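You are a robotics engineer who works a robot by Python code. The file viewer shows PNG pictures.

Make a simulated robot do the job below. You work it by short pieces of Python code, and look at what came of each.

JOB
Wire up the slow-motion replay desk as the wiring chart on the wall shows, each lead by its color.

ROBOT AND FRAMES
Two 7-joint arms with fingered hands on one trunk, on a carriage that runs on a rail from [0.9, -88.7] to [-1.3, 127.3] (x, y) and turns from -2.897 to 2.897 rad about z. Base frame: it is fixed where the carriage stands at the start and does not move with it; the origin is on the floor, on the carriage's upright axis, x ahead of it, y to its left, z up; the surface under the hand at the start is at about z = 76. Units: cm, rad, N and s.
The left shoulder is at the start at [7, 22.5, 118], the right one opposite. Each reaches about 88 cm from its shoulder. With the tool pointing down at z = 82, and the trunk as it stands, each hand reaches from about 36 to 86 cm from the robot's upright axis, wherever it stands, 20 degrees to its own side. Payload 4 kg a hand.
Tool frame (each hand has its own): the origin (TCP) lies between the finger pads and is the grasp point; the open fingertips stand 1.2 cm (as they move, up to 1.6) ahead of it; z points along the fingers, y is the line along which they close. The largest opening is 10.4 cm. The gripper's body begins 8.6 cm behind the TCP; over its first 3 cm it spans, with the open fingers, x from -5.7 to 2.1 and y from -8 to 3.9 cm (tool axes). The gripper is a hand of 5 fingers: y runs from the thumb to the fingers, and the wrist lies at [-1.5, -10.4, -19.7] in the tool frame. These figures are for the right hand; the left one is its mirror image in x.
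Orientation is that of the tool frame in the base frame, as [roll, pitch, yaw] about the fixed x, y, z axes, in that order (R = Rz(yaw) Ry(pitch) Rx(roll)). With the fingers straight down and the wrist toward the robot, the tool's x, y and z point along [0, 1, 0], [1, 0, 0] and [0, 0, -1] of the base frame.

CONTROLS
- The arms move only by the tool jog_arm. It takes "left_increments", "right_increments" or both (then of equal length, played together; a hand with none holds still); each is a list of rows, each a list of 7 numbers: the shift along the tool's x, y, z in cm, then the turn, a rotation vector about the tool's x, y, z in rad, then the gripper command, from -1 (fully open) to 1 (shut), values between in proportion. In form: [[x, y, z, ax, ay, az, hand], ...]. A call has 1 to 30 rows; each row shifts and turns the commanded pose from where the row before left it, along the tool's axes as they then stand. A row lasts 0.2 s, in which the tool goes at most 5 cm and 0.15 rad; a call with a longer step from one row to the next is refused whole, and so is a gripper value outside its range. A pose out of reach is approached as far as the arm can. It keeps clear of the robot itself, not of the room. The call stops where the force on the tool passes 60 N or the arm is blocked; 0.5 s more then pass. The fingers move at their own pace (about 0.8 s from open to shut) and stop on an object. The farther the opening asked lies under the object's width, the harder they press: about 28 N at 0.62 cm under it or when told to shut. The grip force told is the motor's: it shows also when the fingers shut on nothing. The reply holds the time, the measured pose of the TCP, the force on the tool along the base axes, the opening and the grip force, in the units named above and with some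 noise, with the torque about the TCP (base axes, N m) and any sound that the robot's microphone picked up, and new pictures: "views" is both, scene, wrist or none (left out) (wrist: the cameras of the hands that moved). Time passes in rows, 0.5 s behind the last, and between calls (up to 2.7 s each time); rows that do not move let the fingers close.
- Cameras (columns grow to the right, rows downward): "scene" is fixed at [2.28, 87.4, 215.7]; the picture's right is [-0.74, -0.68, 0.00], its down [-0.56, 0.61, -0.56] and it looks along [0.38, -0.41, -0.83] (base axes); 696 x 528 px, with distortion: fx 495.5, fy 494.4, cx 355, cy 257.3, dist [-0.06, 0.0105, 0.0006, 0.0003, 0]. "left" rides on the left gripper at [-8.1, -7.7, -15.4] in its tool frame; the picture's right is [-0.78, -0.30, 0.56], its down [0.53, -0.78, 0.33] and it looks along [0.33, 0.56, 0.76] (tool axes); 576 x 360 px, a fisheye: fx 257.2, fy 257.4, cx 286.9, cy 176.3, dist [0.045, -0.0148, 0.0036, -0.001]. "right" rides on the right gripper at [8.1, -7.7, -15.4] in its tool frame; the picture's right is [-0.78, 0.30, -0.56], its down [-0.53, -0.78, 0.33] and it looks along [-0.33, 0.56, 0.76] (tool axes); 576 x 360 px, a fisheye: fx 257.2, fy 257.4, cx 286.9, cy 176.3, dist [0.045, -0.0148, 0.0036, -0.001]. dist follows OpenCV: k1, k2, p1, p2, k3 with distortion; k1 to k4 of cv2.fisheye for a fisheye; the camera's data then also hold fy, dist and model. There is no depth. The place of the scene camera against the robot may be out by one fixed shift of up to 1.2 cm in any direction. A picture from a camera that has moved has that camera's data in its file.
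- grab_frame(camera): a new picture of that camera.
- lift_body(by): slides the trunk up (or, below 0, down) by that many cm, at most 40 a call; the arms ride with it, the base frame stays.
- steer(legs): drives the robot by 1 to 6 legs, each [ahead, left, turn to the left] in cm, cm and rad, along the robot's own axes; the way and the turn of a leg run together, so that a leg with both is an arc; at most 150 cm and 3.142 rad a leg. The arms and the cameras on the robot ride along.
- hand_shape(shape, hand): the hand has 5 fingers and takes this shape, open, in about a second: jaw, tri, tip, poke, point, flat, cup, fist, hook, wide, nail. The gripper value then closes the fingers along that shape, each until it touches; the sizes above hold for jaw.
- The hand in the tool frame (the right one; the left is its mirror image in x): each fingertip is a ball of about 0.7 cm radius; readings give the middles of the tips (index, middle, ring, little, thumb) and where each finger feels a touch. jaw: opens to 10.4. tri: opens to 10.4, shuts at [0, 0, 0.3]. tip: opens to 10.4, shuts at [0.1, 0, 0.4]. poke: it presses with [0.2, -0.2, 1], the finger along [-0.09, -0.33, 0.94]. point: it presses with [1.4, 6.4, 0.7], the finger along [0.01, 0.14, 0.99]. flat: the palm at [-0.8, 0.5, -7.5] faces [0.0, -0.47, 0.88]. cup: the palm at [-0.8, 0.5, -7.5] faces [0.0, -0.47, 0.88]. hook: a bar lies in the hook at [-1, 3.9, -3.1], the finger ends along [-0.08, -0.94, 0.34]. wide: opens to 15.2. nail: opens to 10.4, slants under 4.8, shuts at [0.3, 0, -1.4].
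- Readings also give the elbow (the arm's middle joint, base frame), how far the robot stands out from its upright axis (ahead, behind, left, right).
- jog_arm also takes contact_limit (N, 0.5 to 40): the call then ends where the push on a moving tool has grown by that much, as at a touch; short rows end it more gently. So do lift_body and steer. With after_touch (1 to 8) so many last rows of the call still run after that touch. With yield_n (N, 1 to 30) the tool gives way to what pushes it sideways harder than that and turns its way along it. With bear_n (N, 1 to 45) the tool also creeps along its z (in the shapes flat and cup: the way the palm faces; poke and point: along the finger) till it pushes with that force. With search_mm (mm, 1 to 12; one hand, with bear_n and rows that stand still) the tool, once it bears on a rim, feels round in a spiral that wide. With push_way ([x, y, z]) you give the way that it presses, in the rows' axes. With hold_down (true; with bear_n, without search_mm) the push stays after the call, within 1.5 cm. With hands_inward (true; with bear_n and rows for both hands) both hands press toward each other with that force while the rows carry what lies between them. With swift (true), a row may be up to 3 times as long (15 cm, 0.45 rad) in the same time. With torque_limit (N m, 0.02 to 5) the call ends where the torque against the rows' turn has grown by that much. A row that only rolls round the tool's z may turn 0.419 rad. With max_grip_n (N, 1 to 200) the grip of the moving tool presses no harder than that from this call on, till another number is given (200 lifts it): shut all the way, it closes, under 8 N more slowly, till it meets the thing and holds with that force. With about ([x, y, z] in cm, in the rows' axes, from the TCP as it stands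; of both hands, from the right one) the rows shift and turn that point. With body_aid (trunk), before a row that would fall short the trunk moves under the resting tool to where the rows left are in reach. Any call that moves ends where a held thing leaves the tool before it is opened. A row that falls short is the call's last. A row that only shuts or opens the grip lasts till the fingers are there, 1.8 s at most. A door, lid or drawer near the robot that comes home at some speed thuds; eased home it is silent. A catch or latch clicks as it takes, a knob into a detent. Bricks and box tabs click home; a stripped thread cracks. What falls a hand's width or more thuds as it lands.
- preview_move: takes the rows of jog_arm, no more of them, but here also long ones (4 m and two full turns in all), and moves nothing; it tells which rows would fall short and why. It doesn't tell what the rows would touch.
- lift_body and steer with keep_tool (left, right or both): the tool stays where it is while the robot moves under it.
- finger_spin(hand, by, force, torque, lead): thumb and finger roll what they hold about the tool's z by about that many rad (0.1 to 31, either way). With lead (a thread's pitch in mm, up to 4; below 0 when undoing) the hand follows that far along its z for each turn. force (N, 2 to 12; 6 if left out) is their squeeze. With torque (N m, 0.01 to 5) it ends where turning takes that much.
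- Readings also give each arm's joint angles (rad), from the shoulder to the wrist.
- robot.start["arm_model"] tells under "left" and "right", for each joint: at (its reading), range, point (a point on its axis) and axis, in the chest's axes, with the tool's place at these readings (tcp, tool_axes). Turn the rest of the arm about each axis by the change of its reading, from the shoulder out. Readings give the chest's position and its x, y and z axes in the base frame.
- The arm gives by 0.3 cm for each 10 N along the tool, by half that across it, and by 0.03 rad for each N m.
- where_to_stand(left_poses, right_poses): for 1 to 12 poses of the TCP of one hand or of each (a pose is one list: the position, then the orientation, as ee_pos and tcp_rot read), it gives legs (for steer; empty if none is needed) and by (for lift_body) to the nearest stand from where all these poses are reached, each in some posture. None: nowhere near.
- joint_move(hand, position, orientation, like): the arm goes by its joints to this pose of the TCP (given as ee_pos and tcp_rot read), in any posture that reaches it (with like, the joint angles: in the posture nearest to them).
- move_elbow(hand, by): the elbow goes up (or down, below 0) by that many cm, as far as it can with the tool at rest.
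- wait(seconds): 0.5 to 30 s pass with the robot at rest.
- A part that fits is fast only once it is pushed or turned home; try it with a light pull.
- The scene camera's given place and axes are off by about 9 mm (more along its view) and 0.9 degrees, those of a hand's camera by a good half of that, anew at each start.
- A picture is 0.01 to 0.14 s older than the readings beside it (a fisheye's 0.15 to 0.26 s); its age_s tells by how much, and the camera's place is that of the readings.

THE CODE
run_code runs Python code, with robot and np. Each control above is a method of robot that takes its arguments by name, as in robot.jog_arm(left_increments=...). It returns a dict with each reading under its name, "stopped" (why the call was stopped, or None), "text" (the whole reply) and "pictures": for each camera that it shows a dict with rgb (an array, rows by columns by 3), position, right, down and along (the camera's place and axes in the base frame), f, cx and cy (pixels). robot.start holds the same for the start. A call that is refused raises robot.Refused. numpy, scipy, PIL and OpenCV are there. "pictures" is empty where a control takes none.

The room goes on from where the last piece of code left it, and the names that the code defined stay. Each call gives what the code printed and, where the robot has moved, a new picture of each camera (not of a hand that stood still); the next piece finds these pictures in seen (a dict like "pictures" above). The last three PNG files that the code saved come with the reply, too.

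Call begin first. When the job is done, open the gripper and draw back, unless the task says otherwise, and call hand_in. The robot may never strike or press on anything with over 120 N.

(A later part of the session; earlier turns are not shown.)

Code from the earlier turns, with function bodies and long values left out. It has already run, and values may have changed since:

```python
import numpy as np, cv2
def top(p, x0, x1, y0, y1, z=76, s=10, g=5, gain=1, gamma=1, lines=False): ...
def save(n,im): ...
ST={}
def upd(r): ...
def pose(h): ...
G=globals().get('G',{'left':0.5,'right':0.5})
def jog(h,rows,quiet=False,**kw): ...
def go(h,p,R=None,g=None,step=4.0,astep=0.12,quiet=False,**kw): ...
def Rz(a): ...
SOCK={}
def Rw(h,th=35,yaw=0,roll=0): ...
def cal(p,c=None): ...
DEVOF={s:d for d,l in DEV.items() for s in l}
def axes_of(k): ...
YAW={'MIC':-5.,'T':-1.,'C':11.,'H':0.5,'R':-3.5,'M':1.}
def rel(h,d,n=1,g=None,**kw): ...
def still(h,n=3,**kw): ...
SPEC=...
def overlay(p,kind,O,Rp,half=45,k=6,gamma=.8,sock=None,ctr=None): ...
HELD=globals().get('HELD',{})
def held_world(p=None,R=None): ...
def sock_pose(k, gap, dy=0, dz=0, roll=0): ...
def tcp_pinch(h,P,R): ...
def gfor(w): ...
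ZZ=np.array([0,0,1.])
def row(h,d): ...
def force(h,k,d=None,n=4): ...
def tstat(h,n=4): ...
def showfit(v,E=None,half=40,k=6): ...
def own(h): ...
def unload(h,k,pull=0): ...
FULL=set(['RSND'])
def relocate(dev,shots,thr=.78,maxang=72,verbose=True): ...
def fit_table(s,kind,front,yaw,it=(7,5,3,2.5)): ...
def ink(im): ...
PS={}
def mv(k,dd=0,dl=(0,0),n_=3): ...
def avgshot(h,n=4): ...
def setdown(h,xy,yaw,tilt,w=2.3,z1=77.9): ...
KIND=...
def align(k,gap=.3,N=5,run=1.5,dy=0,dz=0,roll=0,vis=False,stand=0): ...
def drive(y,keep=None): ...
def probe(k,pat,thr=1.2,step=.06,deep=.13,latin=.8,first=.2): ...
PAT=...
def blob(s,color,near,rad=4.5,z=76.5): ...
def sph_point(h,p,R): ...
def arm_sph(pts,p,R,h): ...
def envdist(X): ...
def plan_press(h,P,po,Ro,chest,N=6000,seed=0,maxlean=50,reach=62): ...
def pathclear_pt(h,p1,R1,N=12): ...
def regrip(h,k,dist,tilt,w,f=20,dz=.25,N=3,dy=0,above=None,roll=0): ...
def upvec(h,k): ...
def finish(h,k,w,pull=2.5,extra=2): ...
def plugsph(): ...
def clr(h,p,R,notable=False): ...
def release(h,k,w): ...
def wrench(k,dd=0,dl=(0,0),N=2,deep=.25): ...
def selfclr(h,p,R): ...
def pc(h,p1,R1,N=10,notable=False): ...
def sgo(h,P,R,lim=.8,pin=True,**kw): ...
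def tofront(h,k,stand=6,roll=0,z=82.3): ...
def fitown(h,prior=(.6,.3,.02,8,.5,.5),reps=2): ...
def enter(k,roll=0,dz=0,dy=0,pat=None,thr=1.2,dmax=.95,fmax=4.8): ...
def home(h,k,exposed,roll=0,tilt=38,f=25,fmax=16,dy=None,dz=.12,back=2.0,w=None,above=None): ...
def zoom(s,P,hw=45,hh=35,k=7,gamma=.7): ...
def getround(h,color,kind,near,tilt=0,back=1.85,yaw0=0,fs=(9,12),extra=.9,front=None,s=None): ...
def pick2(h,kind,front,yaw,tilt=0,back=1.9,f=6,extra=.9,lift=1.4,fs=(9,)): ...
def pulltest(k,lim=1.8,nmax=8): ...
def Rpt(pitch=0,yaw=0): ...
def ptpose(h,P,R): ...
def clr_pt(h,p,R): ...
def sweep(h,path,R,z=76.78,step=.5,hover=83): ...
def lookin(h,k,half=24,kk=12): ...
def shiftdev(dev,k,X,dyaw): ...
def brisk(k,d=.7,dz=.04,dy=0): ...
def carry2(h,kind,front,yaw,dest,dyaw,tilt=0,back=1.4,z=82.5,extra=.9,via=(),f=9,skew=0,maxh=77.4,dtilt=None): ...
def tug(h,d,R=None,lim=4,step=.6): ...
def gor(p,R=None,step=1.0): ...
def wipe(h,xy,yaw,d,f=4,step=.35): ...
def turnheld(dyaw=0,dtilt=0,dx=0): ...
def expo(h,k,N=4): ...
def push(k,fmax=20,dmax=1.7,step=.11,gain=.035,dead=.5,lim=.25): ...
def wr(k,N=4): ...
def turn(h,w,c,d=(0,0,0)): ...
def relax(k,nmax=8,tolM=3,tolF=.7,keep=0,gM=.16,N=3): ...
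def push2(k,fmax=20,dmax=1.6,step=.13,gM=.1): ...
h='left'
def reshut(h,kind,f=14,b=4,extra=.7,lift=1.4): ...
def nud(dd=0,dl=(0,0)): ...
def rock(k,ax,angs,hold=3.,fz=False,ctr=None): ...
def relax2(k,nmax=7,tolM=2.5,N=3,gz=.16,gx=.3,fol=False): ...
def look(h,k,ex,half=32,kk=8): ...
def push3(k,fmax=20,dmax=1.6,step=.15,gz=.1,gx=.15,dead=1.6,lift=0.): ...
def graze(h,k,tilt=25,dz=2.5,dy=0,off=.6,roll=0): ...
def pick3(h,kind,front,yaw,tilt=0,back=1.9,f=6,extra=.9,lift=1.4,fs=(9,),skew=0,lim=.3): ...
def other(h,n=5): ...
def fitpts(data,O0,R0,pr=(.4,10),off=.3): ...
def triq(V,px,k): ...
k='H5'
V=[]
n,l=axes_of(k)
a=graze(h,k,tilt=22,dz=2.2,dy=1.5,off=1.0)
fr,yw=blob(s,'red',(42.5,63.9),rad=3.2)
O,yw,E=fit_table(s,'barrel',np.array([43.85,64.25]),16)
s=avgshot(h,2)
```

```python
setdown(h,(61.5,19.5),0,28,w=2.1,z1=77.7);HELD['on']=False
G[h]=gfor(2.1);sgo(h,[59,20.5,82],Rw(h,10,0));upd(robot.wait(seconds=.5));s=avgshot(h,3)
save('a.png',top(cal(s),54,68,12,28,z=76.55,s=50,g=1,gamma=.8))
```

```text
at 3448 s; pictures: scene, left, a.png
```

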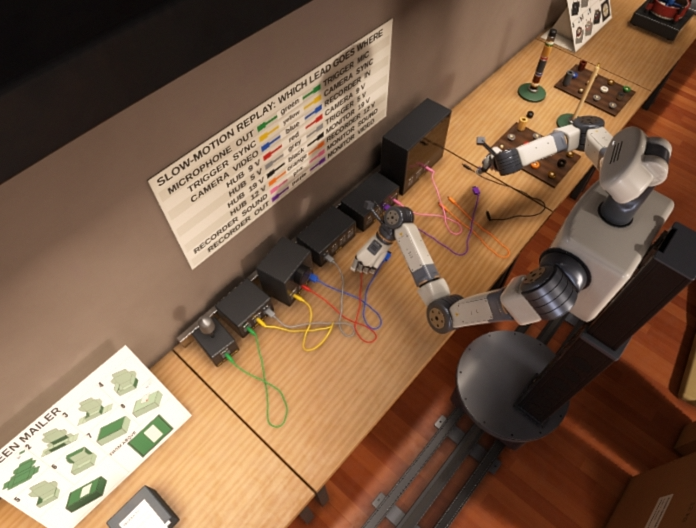

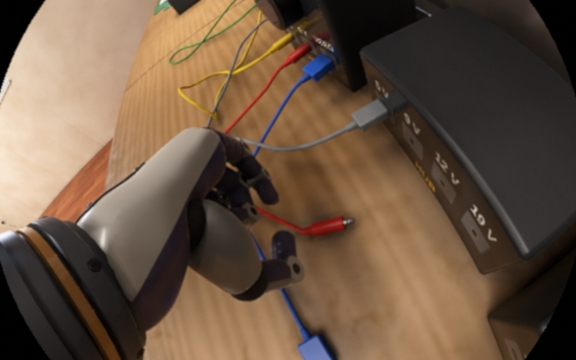

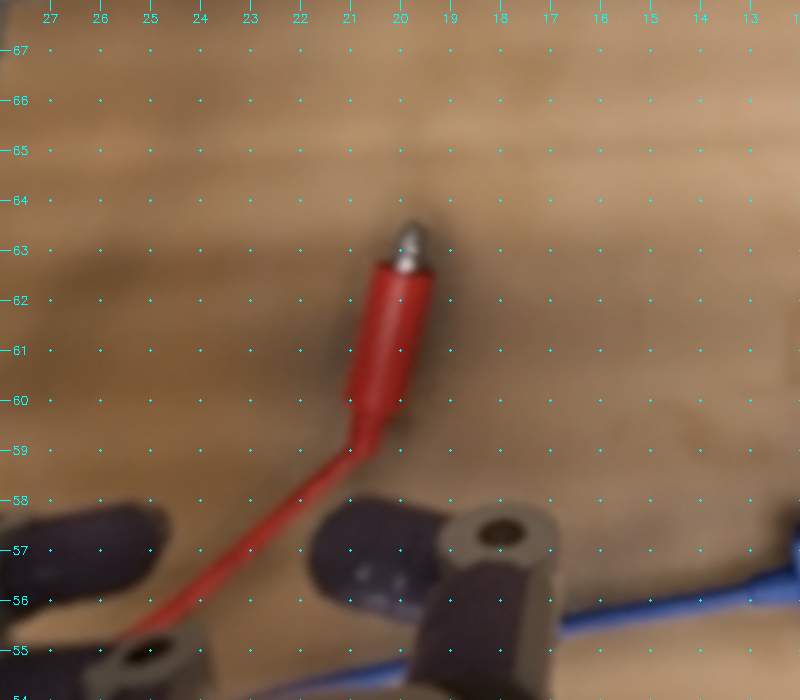

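```python
relocate('H',V+[s])
pick3(h,'barrel',(62.7,19.92),-11.5,tilt=0,back=2.0,f=6,extra=.9,fs=(9,12))
```

```text
H 8 obs, moved [-0.   -0.03  0.17] rms 0.55
{'H5': array([70.24, 25.86, 80.  ]), 'H9': array([70.3 , 21.86, 79.99]), 'H12': array([70.37, 17.84, 79.98]), 'H19': array([70.38, 13.86, 80.  ])} yaw 0.7
[(3.04, 'plug', 7), (5.78, 'R', 18)]
left p=[60.52 20.52 75.34] F=[0.41 0.55 1.16] w=1.95 gf=0.1 | left_touch: [[-0.61, 1.49, -0.75], -, -, -, -]
tips [61.17 22.16 76.75 60.49 18.64 76.88]
left p=[60.52 20.54 75.33] F=[0.04 0.89 2.74] w=0.74 gf=5.9 | left_touch: [[-0.5, 0.79, -1.1], -, -, -, [-0.27, -0.71, -1.45]]
tips [61.03 21.35 76.68 60.54 19.12 76.89]
on table: front [62.81 19.95] yaw -15.7 n 60
grip 8.8 0.68
grip 12.6 0.64
touch [-0.38  0.4  -1.31 -0.31 -0.7  -1.39] w,gf [ 0.64 12.07] tips [-0.35  0.88 -1.36 -0.29 -1.13 -1.48] others []
O [-2.42 -0.17 -1.15] axis [-1.   -0.08  0.  ]
at 3460 s; pictures: scene, left, a.png
```

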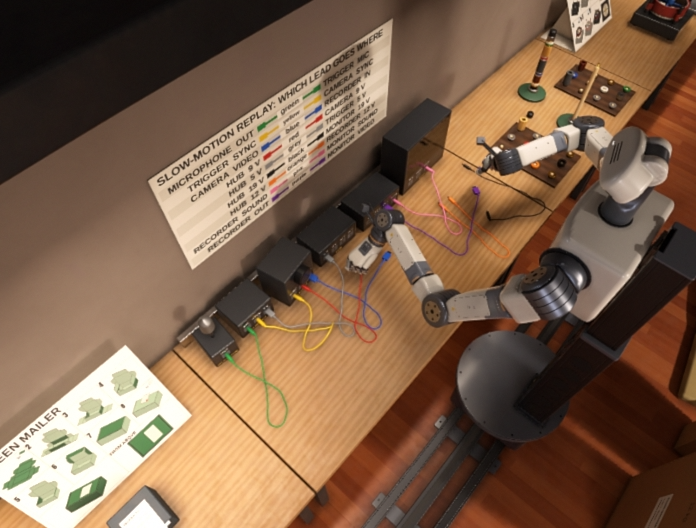

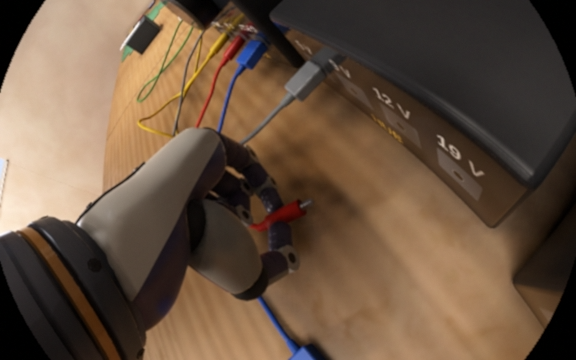

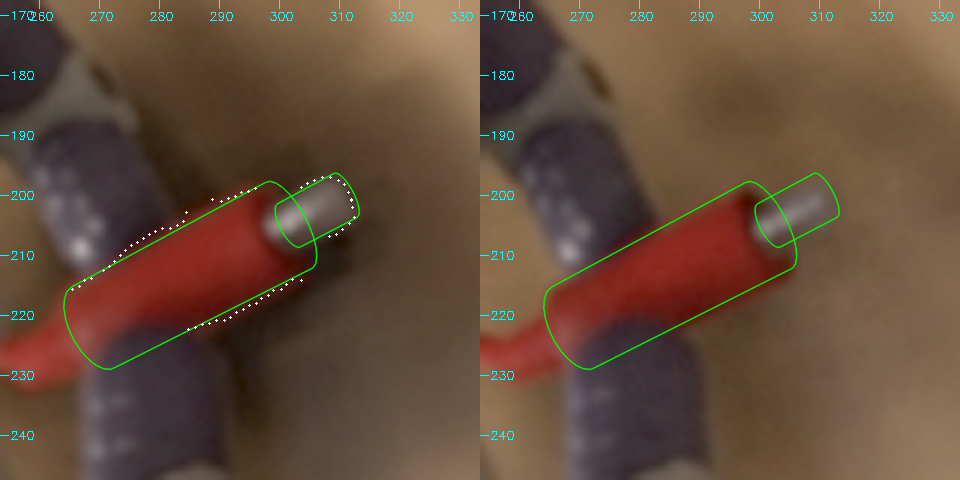

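```python
k='H9';n,l=axes_of(k);HELD['O']=HELD['O']+[.03,-.07,0]
for ro in(0,5,8,12): print(ro,clr(h,*sock_pose(k,-.5,roll=ro)))
tofront(h,k,5,roll=8,z=80.5);tstat(h,2)
def chk(h,half=28,kk=10):
    a=avgshot(h,5);c=cal(a);O_,Rp=held_world(a['tcp'],a['R'])
    return np.hstack([overlay(c,HELD['kind'],O_,Rp,half=half,k=kk,gamma=.6,ctr=O_-Rp[:,0]*.6),overlay(c,None,O_,None,half=half,k=kk,gamma=.6,ctr=O_-Rp[:,0]*.6)])
save('a.png',chk(h))
```

```text
0 [(0.13, 'H', 4), (0.13, 'plug', 6)]
5 [(-0.07, 'H', 4), (0.43, 'plug', 6)]
8 [(-0.17, 'H', 4), (0.6, 'plug', 6)]
12 [(-0.24, 'H', 4), (0.84, 'plug', 6)]
touch [-0.38  0.5  -1.21 -0.41 -0.72 -1.4 ] w,gf [ 0.6 12. ] tips [-0.35  0.88 -1.36 -0.43 -1.2  -1.52] others []
at 3465 s; pictures: scene, left, a.png
```

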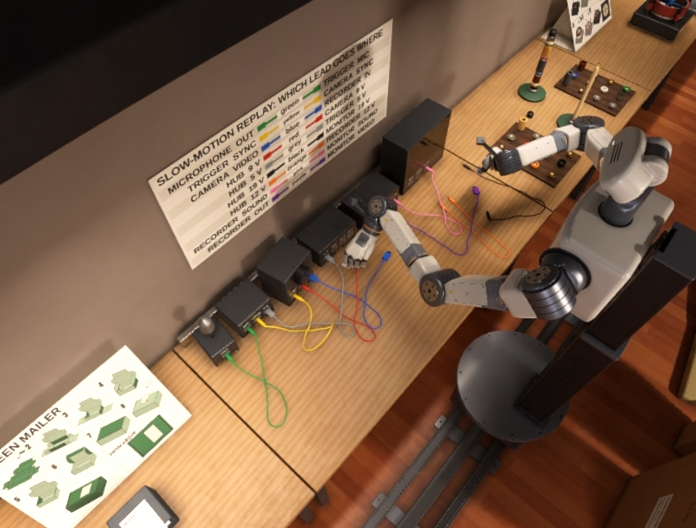

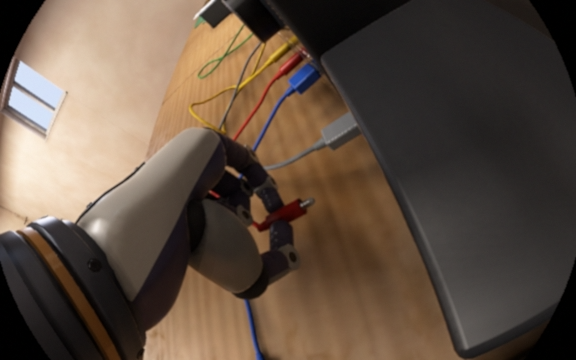

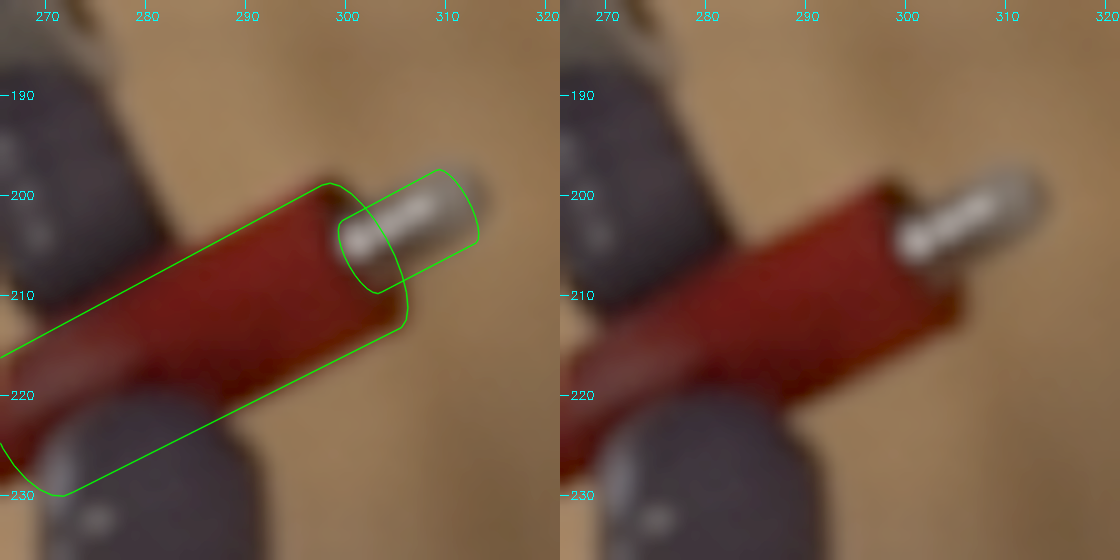

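```python
SPEC['barrel']['tl']=.88
def enter2(k,roll=0,dz=0,dy=0,lean=0,pat=None,thr=1.2,dmax=.75,fmax=4.8):
    h=HELD['h'];n,l=axes_of(k);c,s_=pc(h,*sock_pose(k,.3,roll=roll));print(c,s_)
    if s_<2.5 or c[0]<.05: raise Exception('blocked')
    align(k,gap=.3,roll=roll,dz=dz,dy=dy);PS.pop('ax',None)
    if lean: turn(h,-l*lean,SOCK[k]-n*.3-pose(h)[0])
    PS['F0']=mv(k,0,n_=5)*[0,1,1]
    ok=probe(k,pat or PAT[:11],thr=thr);print(ok,PS['d'],PS['lat'],PS['face'])
    if ok:
        z0=PS['lat'][1]
        for i in range(14):
            F=PS['F'];s=np.clip(F[1:]*.04*(np.abs(F[1:])>.5),-.05,.05);s[1]=np.clip(PS['lat'][1]+s[1],z0-.08,z0+.08)-PS['lat'][1]
            if -F[0]>fmax or PS['d']>dmax: break
            nud(.06,s)
    tstat(h,2);save('a.png',showfit(own(h)));print(clr(h,*pose(h)));return ok
ok=enter2(k,roll=7,dz=0,lean=3)
```

```text
(0.74, 'H', 4) 28.6
align err [-0.16 -0.04 -0.15] sd [0.05 0.06 0.02]
[0. 0.] touch at -0.04 [-2.89 -0.16  0.29] 0.62
[0.   0.16] touch at 0.09 [-1.67 -0.11 -0.25] 0.64
[ 0.   -0.16] touch at 0.00 [-1.97 -0.02  0.11] 0.64
[0.14 0.08] touch at 0.04 [-1.23 -0.54 -0.1 ] 0.59
[-0.14  0.08] touch at 0.02 [-1.67 -0.17  0.36] 0.59
[ 0.14 -0.08] touch at -0.06 [-2.12 -1.05  0.61] 0.61
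True 0.06020378745220245 [ 0.14 -0.08] 0.020203787452202478
d 0.12 dc 0.02 [ 0.1  -0.08] F [-1.9 -1.3  0.3] M [0.02, -0.03, -0.01] w 0.61
d 0.18 dc 0.07 [ 0.05 -0.08] F [-2.  -0.6  0.3] M [0.0, -0.07, -0.02] w 0.61
d 0.24 dc 0.12 [ 0.03 -0.08] F [-2.2 -0.4  0. ] M [0.04, -0.04, -0.06] w 0.61
d 0.30 dc 0.10 [ 0.03 -0.08] F [-3.6 -0.5  0.1] M [0.03, -0.06, 0.0] w 0.6
d 0.36 dc 0.15 [ 0.01 -0.08] F [-3.7 -0.8 -0.2] M [0.06, -0.06, 0.0] w 0.6
d 0.42 dc 0.21 [-0.03 -0.08] F [-3.7 -0.8 -0. ] M [0.02, -0.03, -0.02] w 0.6
d 0.48 dc 0.17 [-0.06 -0.08] F [-5.7 -1.1  0.3] M [0.01, -0.06, -0.02] w 0.6
touch [-0.29  0.41 -1.19 -0.4  -0.67 -1.44] w,gf [ 0.6 11.9] tips [-0.51  0.94 -1.46 -0.29 -1.21 -1.48] others []
[(0.29, 'H', 4), (0.35, 'plug', 6)]
at 3513 s; pictures: scene, left, a.png
```

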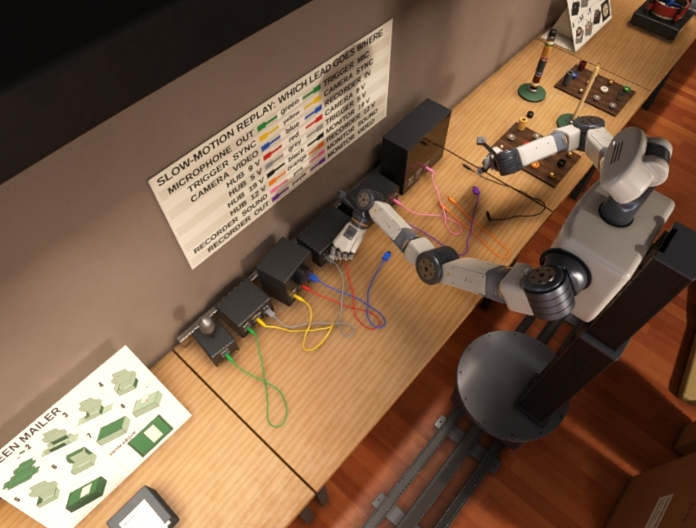

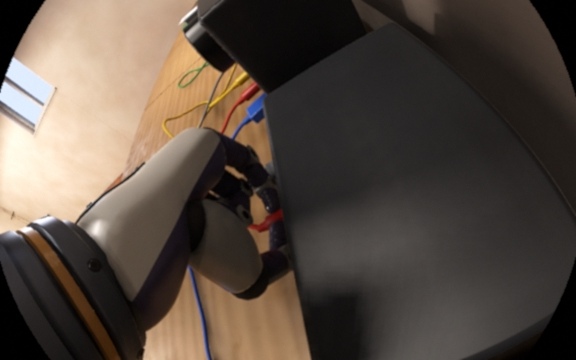

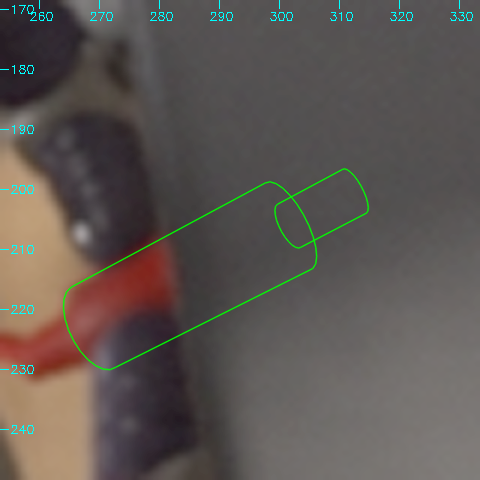

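```python
nud(-.05,(0,.08));nud(0,(0,.08))
rock(k,'pitch',[-2,-4,-2],hold=5.);rock(k,'yaw',[-2,0,2,0],hold=5.2)
print(clr(h,*pose(h)));save('a.png',showfit(own(h)))
for i in range(7):
    nud(-.07)
    if PS['F'][0]>1.3 or PS['d']<.05: break
```

```text
d 0.43 dc 0.23 [-0.06  0.  ] F [-3.6 -1.2  0.5] M [0.04, -0.07, -0.02] w 0.6
d 0.43 dc 0.28 [-0.06  0.08] F [-2.8 -0.2 -0.1] M [0.01, -0.04, -0.01] w 0.62
pitch -2 d 0.51 dc 0.27 [-0.06  0.08] [-4.4 -1.   0.2] [0.02, -0.04, -0.05]
pitch -4 d 0.53 dc 0.27 [-0.1   0.08] [-4.7 -1.3  0.5] [0.07, -0.04, -0.03]
pitch -2 d 0.55 dc 0.28 [-0.15  0.08] [-4.9 -0.6  0. ] [0.03, -0.04, 0.0]
yaw -2 d 0.56 dc 0.23 [-0.17  0.08] [-5.9 -0.9  0.8] [0.05, -0.04, -0.01]
yaw 0 d 0.53 dc 0.38 [-0.21  0.08] [-2.8 -0.5  0. ] [-0.01, -0.07, -0.03]
yaw 2 d 0.61 dc 0.25 [-0.21  0.08] [-6.6 -0.   0.1] [-0.01, -0.1, -0.03]
yaw 0 d 0.56 dc 0.34 [-0.21  0.08] [-3.9  0.1 -0.4] [-0.02, -0.06, 0.0]
[(0.38, 'H', 4), (0.41, 'plug', 6)]
d 0.49 dc 0.27 [-0.21  0.08] F [-3.8 -0.  -0.2] M [-0.01, -0.02, 0.01] w 0.54
d 0.42 dc 0.31 [-0.21  0.08] F [-1.9 -0.5 -0.3] M [0.04, 0.0, -0.01] w 0.54
d 0.35 dc 0.27 [-0.21  0.08] F [-1.4 -0.3 -0.4] M [-0.02, -0.01, -0.02] w 0.54
d 0.28 dc 0.31 [-0.21  0.08] F [ 0.7  0.1 -0.3] M [-0.01, -0.03, 0.02] w 0.53
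d 0.21 dc 0.23 [-0.21  0.08] F [ 0.5  0.2 -0.1] M [-0.02, -0.01, -0.01] w 0.53
d 0.14 dc 0.34 [-0.21  0.08] F [ 3.6  0.4 -0.1] M [0.02, 0.03, 0.01] w 0.56
at 3531 s; pictures: scene, a.png
```

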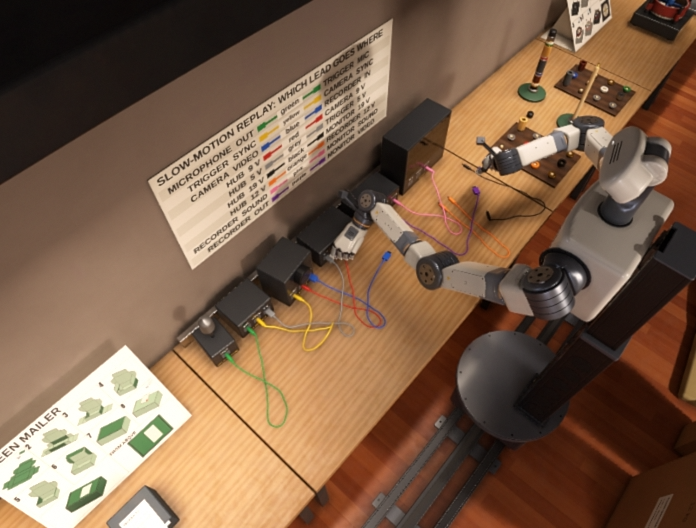

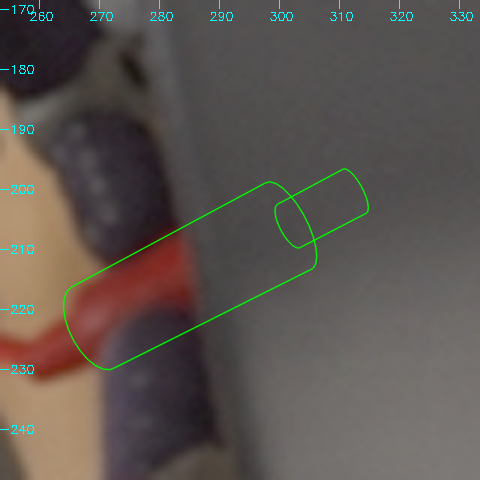

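```python
def reseat_open(k,w,roll=0,tilt=38):
    h=HELD['h'];n,l=axes_of(k)
    for i in range(6):
        nud(.1)
        if -PS['F'][0]>3: break
    unload(h,k);G[h]=gfor(w);still(h,n=4);HELD['on']=False
    R=Rw(h,tilt,YAW[DEVOF[k]],roll);go(h,tcp_pinch(h,SOCK[k]-n*3.0+upvec(h,k)*1.3,R),R,step=.4,astep=.05,quiet=True,contact_limit=5);upd(robot.wait(seconds=.5))
reseat_open(k,1.8,roll=14);save('a.png',look(h,k,.5,half=30,kk=10))
```

```text
d 0.24 dc 0.29 [-0.21  0.08] F [ 0.9  0.2 -0.5] M [-0.02, -0.01, 0.03] w 0.56
d 0.34 dc 0.39 [-0.21  0.08] F [ 1.1  0.  -0.4] M [0.0, 0.03, 0.01] w 0.56
d 0.44 dc 0.26 [-0.21  0.08] F [-3.2  0.  -0.5] M [0.02, -0.02, 0.02] w 0.56
force [-0.86 -0.03 -0.23]
left p=[67.41 22.02 78.87] F=[-0.2  -0.58  0.69] w=2.00 gf=0.1 | left_touch: [[-0.06, 3.39, -1.58], -, -, -, -]
at 3541 s; pictures: scene, left, a.png
```

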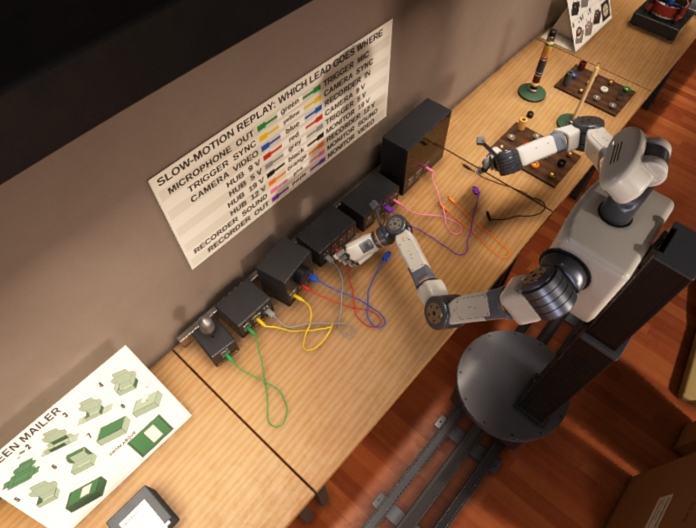

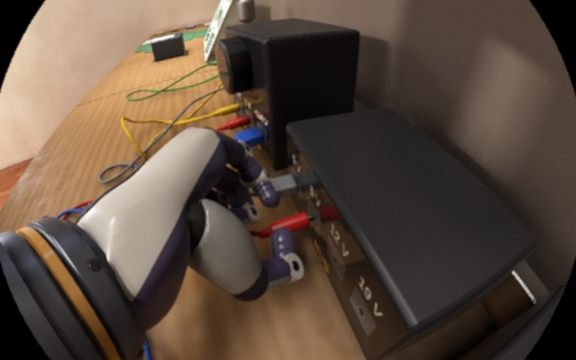

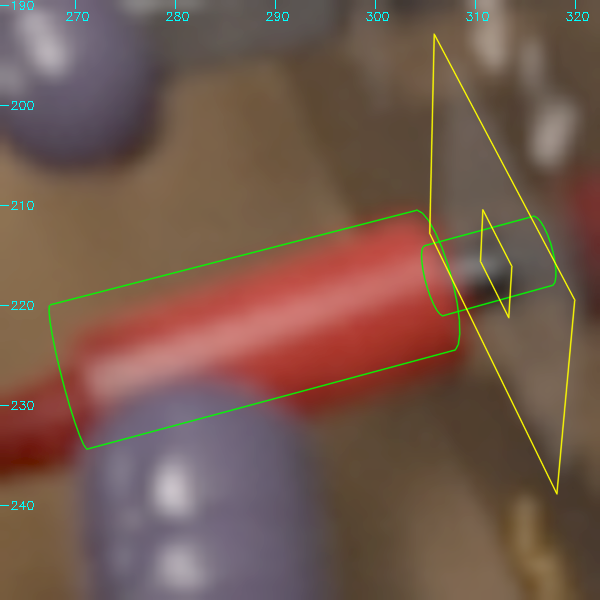

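```python
PS.pop('ax',None);regrip(h,k,.42+2.15,38,1.8,f=40,dz=.15,dy=-.08,roll=14);tstat(h,2)
relax2(k,nmax=5,gx=.1,tolM=3);i1=look(h,k,.42)
sn=push3(k,fmax=19,step=.15,gx=0);print(sn);i3=look(h,k,.1 if sn else .3);save('a.png',np.hstack([i1,i3]))
if not sn: unload(h,k)
```

```text
left p=[68.45 22.14 78.92] F=[-0.15  1.    0.13] w=0.54 gf=13.0 | left_touch: [[-0.45, 0.49, -0.85], -, -, -, [-0.33, -0.69, -1.13]]
touch [-0.41  0.52 -0.78 -0.34 -0.74 -1.1 ] w,gf [ 0.54 12.85] tips [-0.29  0.97 -1.29 -0.32 -1.24 -1.47] others []
F [-0.7  2.  -0. ] M [0.7 0.5 3.5] turned [0. 0.]
F [ 0.3  1.3 -0.3] M [-0.9  0.2  2.7] turned [0.1 0.6]
d 0.15 [0.  0.5] F [-2.5  2.4 -0.9] M [-1. -0.  4.] w 0.54
d 0.30 [0.  0.9] F [-5.   2.5  0.2] M [-5.  1.  5.] w 0.54
d 0.45 [0.  1.4] F [-8.3  2.2 -0.4] M [2. 3. 7.] w 0.54
d 0.60 [0.  2.1] F [-8.   1.1  0. ] M [-1.  3.  4.] w 0.55
d 0.75 [0.  2.5] F [-11.3   0.8   0.2] M [-1.  2.  4.] w 0.57
d 0.90 [0.  2.9] F [-14.9  -0.3  -0.3] M [ 2.  5. -1.] w 0.58
d 1.05 [0.  2.9] F [-15.    1.1   0.6] M [4. 6. 0.] w 0.65
d 1.20 [0.  2.9] F [-16.   -0.1  -0.4] M [0. 3. 3.] w 0.67
d 1.35 [0.  3.2] F [-13.4  -0.    0. ] M [1. 7. 2.] w 0.54
d 1.50 [0.  3.2] F [-17.9   0.4  -0.2] M [1. 7. 2.] w 0.54
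d 1.65 [0.  3.2] F [-17.3   0.5  -0.4] M [1. 8. 1.] w 0.54
False
force [ 0.33 -0.44 -0.07]
at 3575 s; pictures: scene, left, a.png
```

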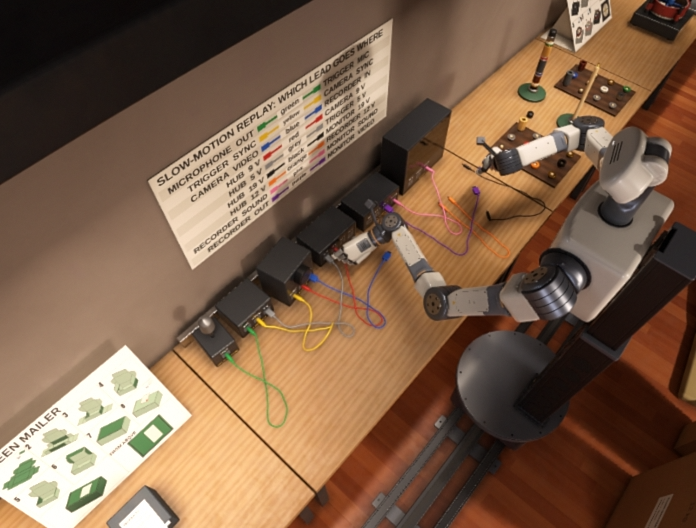

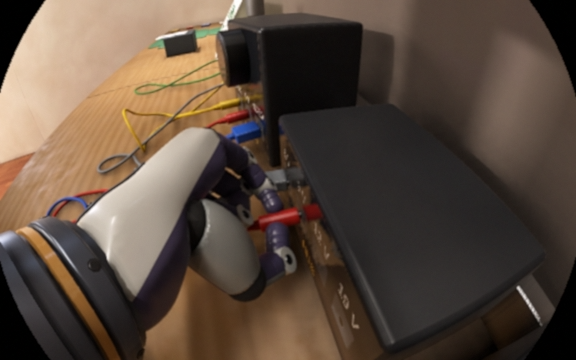

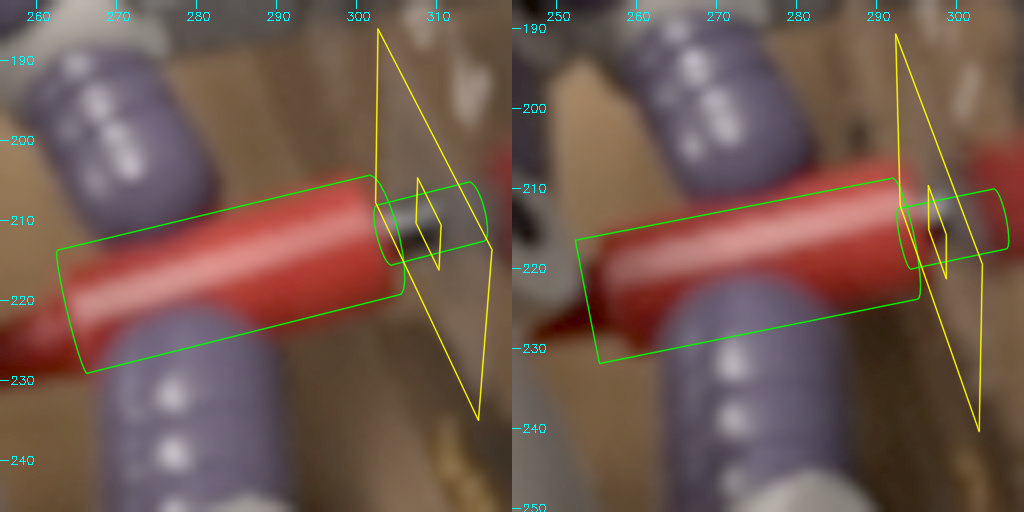

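```python
def survey(h,k,ex,w=2.0,roll=14):
    n,l=axes_of(k);sg=1 if h=='left' else -1;yw=YAW[DEVOF[k]];G[h]=gfor(w);still(h,n=4,quiet=True);U=upvec(h,k)
    jog(h,[row(h,-n*.3+U*.5)]*4,quiet=True,contact_limit=5);V=[]
    for R,P in((Rw(h,30,yw-sg*50,sg*20),SOCK[k]-n*9-l*sg+[0,0,3]),(Rw(h,40,yw-sg*20,sg*25),SOCK[k]-n*7-l*sg+[0,0,3]),(Rw(h,38,yw,roll),SOCK[k]-n*3.4+[0,0,2.3])):
        try: sgo(h,P,R,step=2,lim=.4)
        except Exception as e: print(e);continue
        upd(robot.wait(seconds=.5));V.append(avgshot(h,4))
    was=k in FULL;FULL.add(k);relocate(DEVOF[k],V)
    if not was: FULL.discard(k)
    n,l=axes_of(k);Rp=np.array([n,l,ZZ]).T
    save('a.png',np.vstack([np.hstack([overlay(cal(a),kd,SOCK[k]-n*ex,Rp if kd else None,sock=k if kd else None,half=30,k=7,gamma=.6,ctr=SOCK[k]-n*1.4) for a in V]) for kd in(KIND[k],None)]));return V
V=survey(h,k,.33,w=1.8)
```

```text
H 5 obs, moved [-0.02  0.    0.04] rms 0.40
{'H5': array([70.22, 25.86, 80.  ]), 'H9': array([70.28, 21.86, 79.99]), 'H12': array([70.35, 17.84, 79.98]), 'H19': array([70.37, 13.86, 80.  ])} yaw 0.7
at 3584 s; pictures: scene, left, a.png
```

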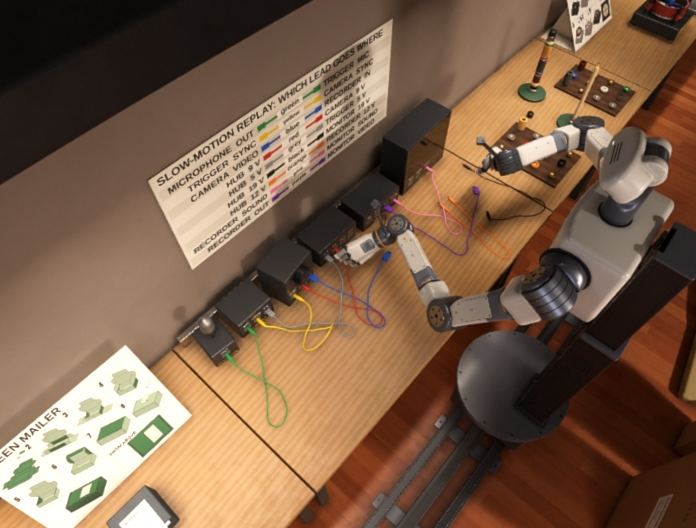

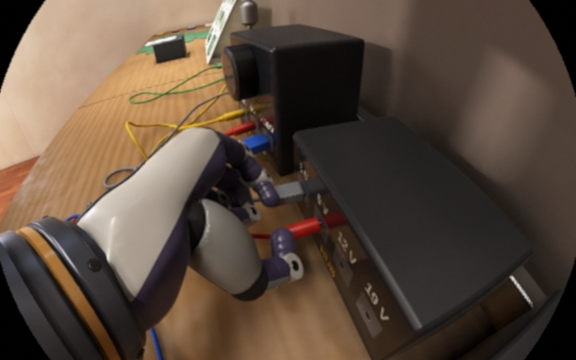

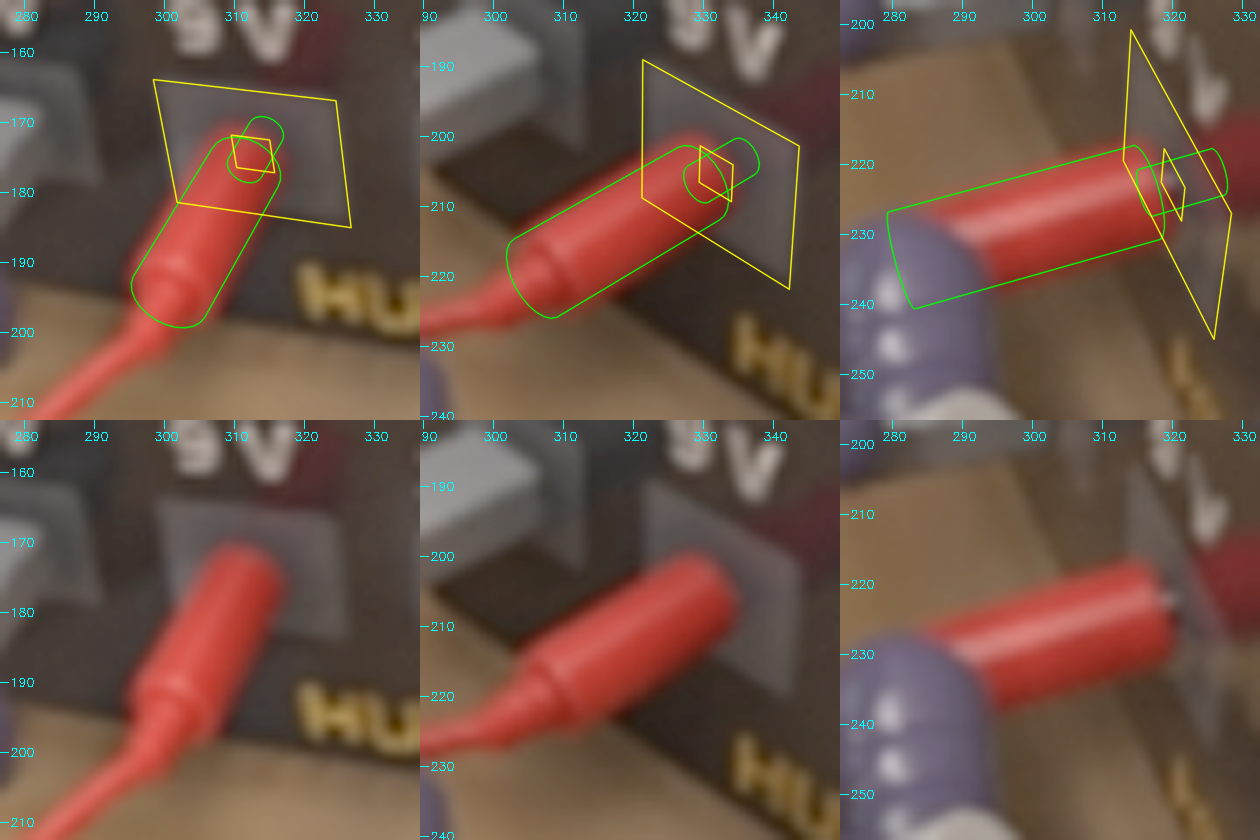

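```python
PS.pop('ax',None);regrip(h,k,.22+2.15,38,1.8,f=40,dz=-.08,dy=0,roll=16,above=1.8);tstat(h,2)
relax2(k,nmax=5,gx=.05,tolM=3);i1=look(h,k,.22)
sn=push3(k,fmax=23,step=.15,gx=0);print(sn);i3=look(h,k,.05 if sn else .2);save('a.png',np.hstack([i1,i3]))
if not sn: unload(h,k)
```

```text
left p=[68.57 22.55 78.67] F=[-0.28  0.86  0.94] w=0.62 gf=27.8 | left_touch: [[-0.47, 0.49, -1.21], -, -, -, [-0.45, -0.6, -1.4]]
touch [-0.52  0.49 -1.19 -0.38 -0.56 -1.4 ] w,gf [ 0.62 27.65] tips [-0.4   1.03 -1.36 -0.31 -1.18 -1.57] others []
F [-0.3  1.7  0.3] M [2.9 0.6 3.5] turned [0. 0.]
F [-0.3  0.1 -0. ] M [-0.2  2.8  1.9] turned [0.1 0.6]
d 0.15 [0. 0.] F [-2.6  0.4  0.4] M [ 2. -1. -0.] w 0.64
d 0.30 [0. 0.] F [-5.9  0.6 -0.3] M [-1.  3.  0.] w 0.64
d 0.45 [0. 0.] F [-9.6  0.8  0.1] M [-1.  2.  4.] w 0.64
['heard: snap']
d 0.60 [0.  0.4] F [-10.6   0.2  -0.2] M [1. 3. 6.] w 0.65
True
at 3603 s; pictures: scene, left, a.png
```

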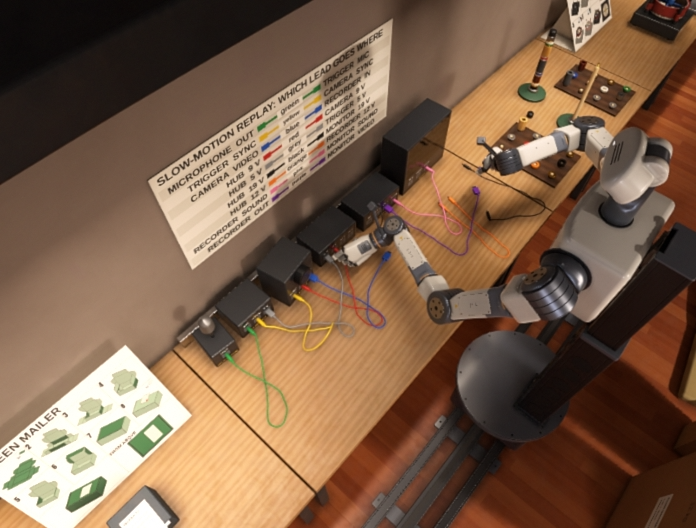

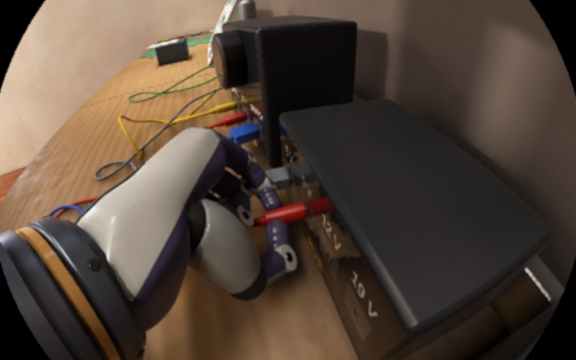

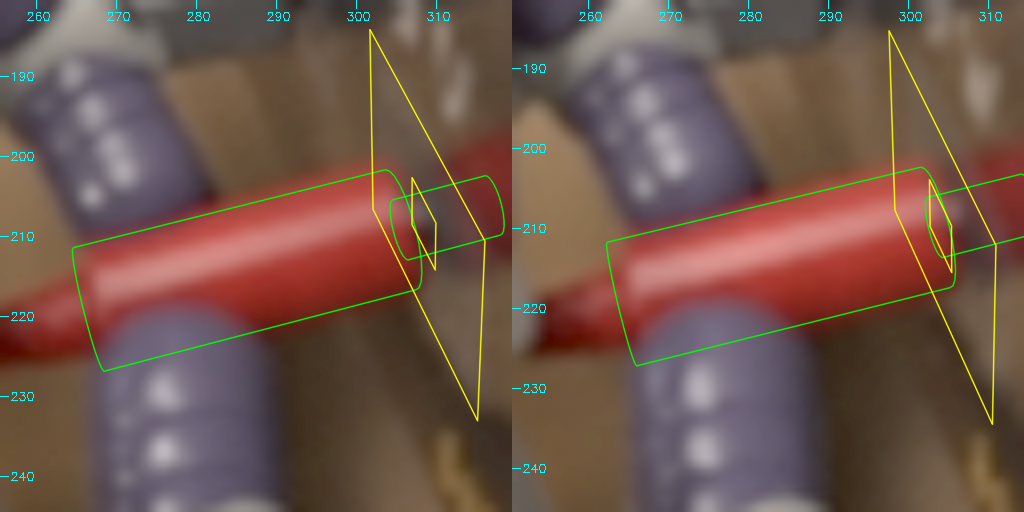

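```python
def bottom(k,w,fm=15,pull=3.5):
    h=HELD['h'];n,l=axes_of(k);push3(k,fmax=fm,step=.12,gx=0,dmax=.7)
    unload(h,k);unload(h,k,pull=pull);unload(h,k);FULL.add(k);U=upvec(h,k)
    G[h]=gfor(w);still(h,n=4,quiet=True);jog(h,[row(h,-n*.25+U*.5)]*4,quiet=True,contact_limit=5);rel(h,-n*2+U*1.5,n=2,quiet=True);HELD['on']=False
bottom(k,1.8)
a=graze(h,k,tilt=24,dz=3.,dy=2.5,off=1.2);save('a.png',zoom(a,SOCK[k]-n*1+l*2,hw=50,hh=50,k=8,gamma=.6))
```

```text
d 0.12 [0. 0.] F [-11.3   0.4   0.4] M [-1.  1.  3.] w 0.65
d 0.24 [0.  0.3] F [-12.2   0.1   0.4] M [-1.  3.  3.] w 0.66
d 0.36 [0.  0.6] F [-12.6   0.4   0.1] M [-1.  3.  5.] w 0.65
d 0.48 [0.  1.1] F [-16.9  -1.3   0.3] M [-0.  4.  5.] w 0.7
force [ 0.36 -0.64 -0.35]
force [ 4.23 -0.03 -0.38]
force [ 0.83 -0.27  0.16]
at 3624 s; pictures: scene, left, a.png
```

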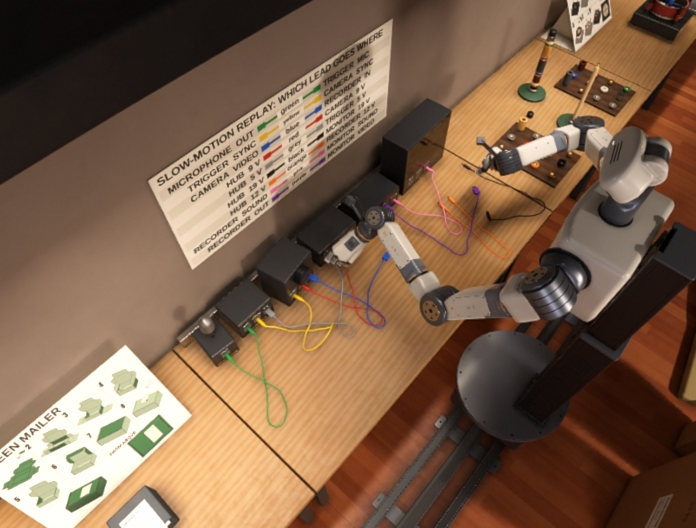

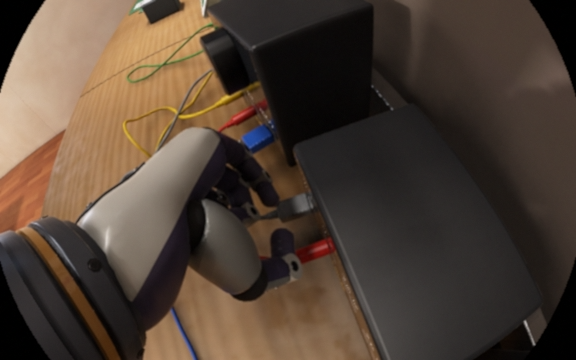

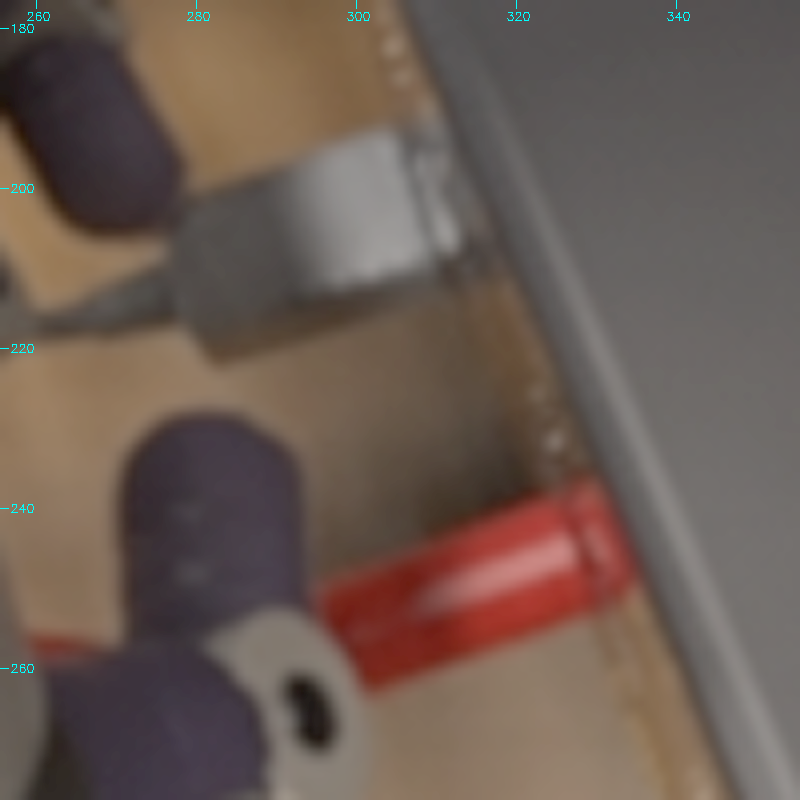

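```python
rel(h,[-12,3,6],n=4,quiet=True);sgo(h,[48,36,92],Rw(h,20,-10));drive(6)
h='right';G[h]=gfor(2.6)
sgo(h,[44,-14,90],Rw(h,15,10));upd(robot.wait(seconds=.5));sa=avgshot(h,3)
sgo(h,[44,-30,90],Rw(h,15,10));upd(robot.wait(seconds=.5));sb=avgshot(h,3)
s3=avgshot('scene',4)
save('a.png',np.hstack([top(cal(sa),26,70,-30,4,z=76.4,s=18,g=2,gamma=.8),top(cal(sb),26,70,-48,-14,z=76.4,s=18,g=2,gamma=.8)]));save('b.png',top(cal(s3),24,76,-50,20,z=76.4,s=14,g=5));print(ST['right_joint angles'],ST['right_elbow'])
```

```text
chest [-0.13, 6.82, 119.78] None
right p=[ 43.95 -14.44  88.49] F=[-0.5 -0.1  0.2] w=2.59 gf=0.1 err 0.38 cm 0.009 rad
[1.351, 1.236, -1.78, 2.255, 0.682, -1.696, 2.611] [20.25, -47.21, 116.8]
at 3630 s; pictures: scene, right, left, a.png, b.png
```

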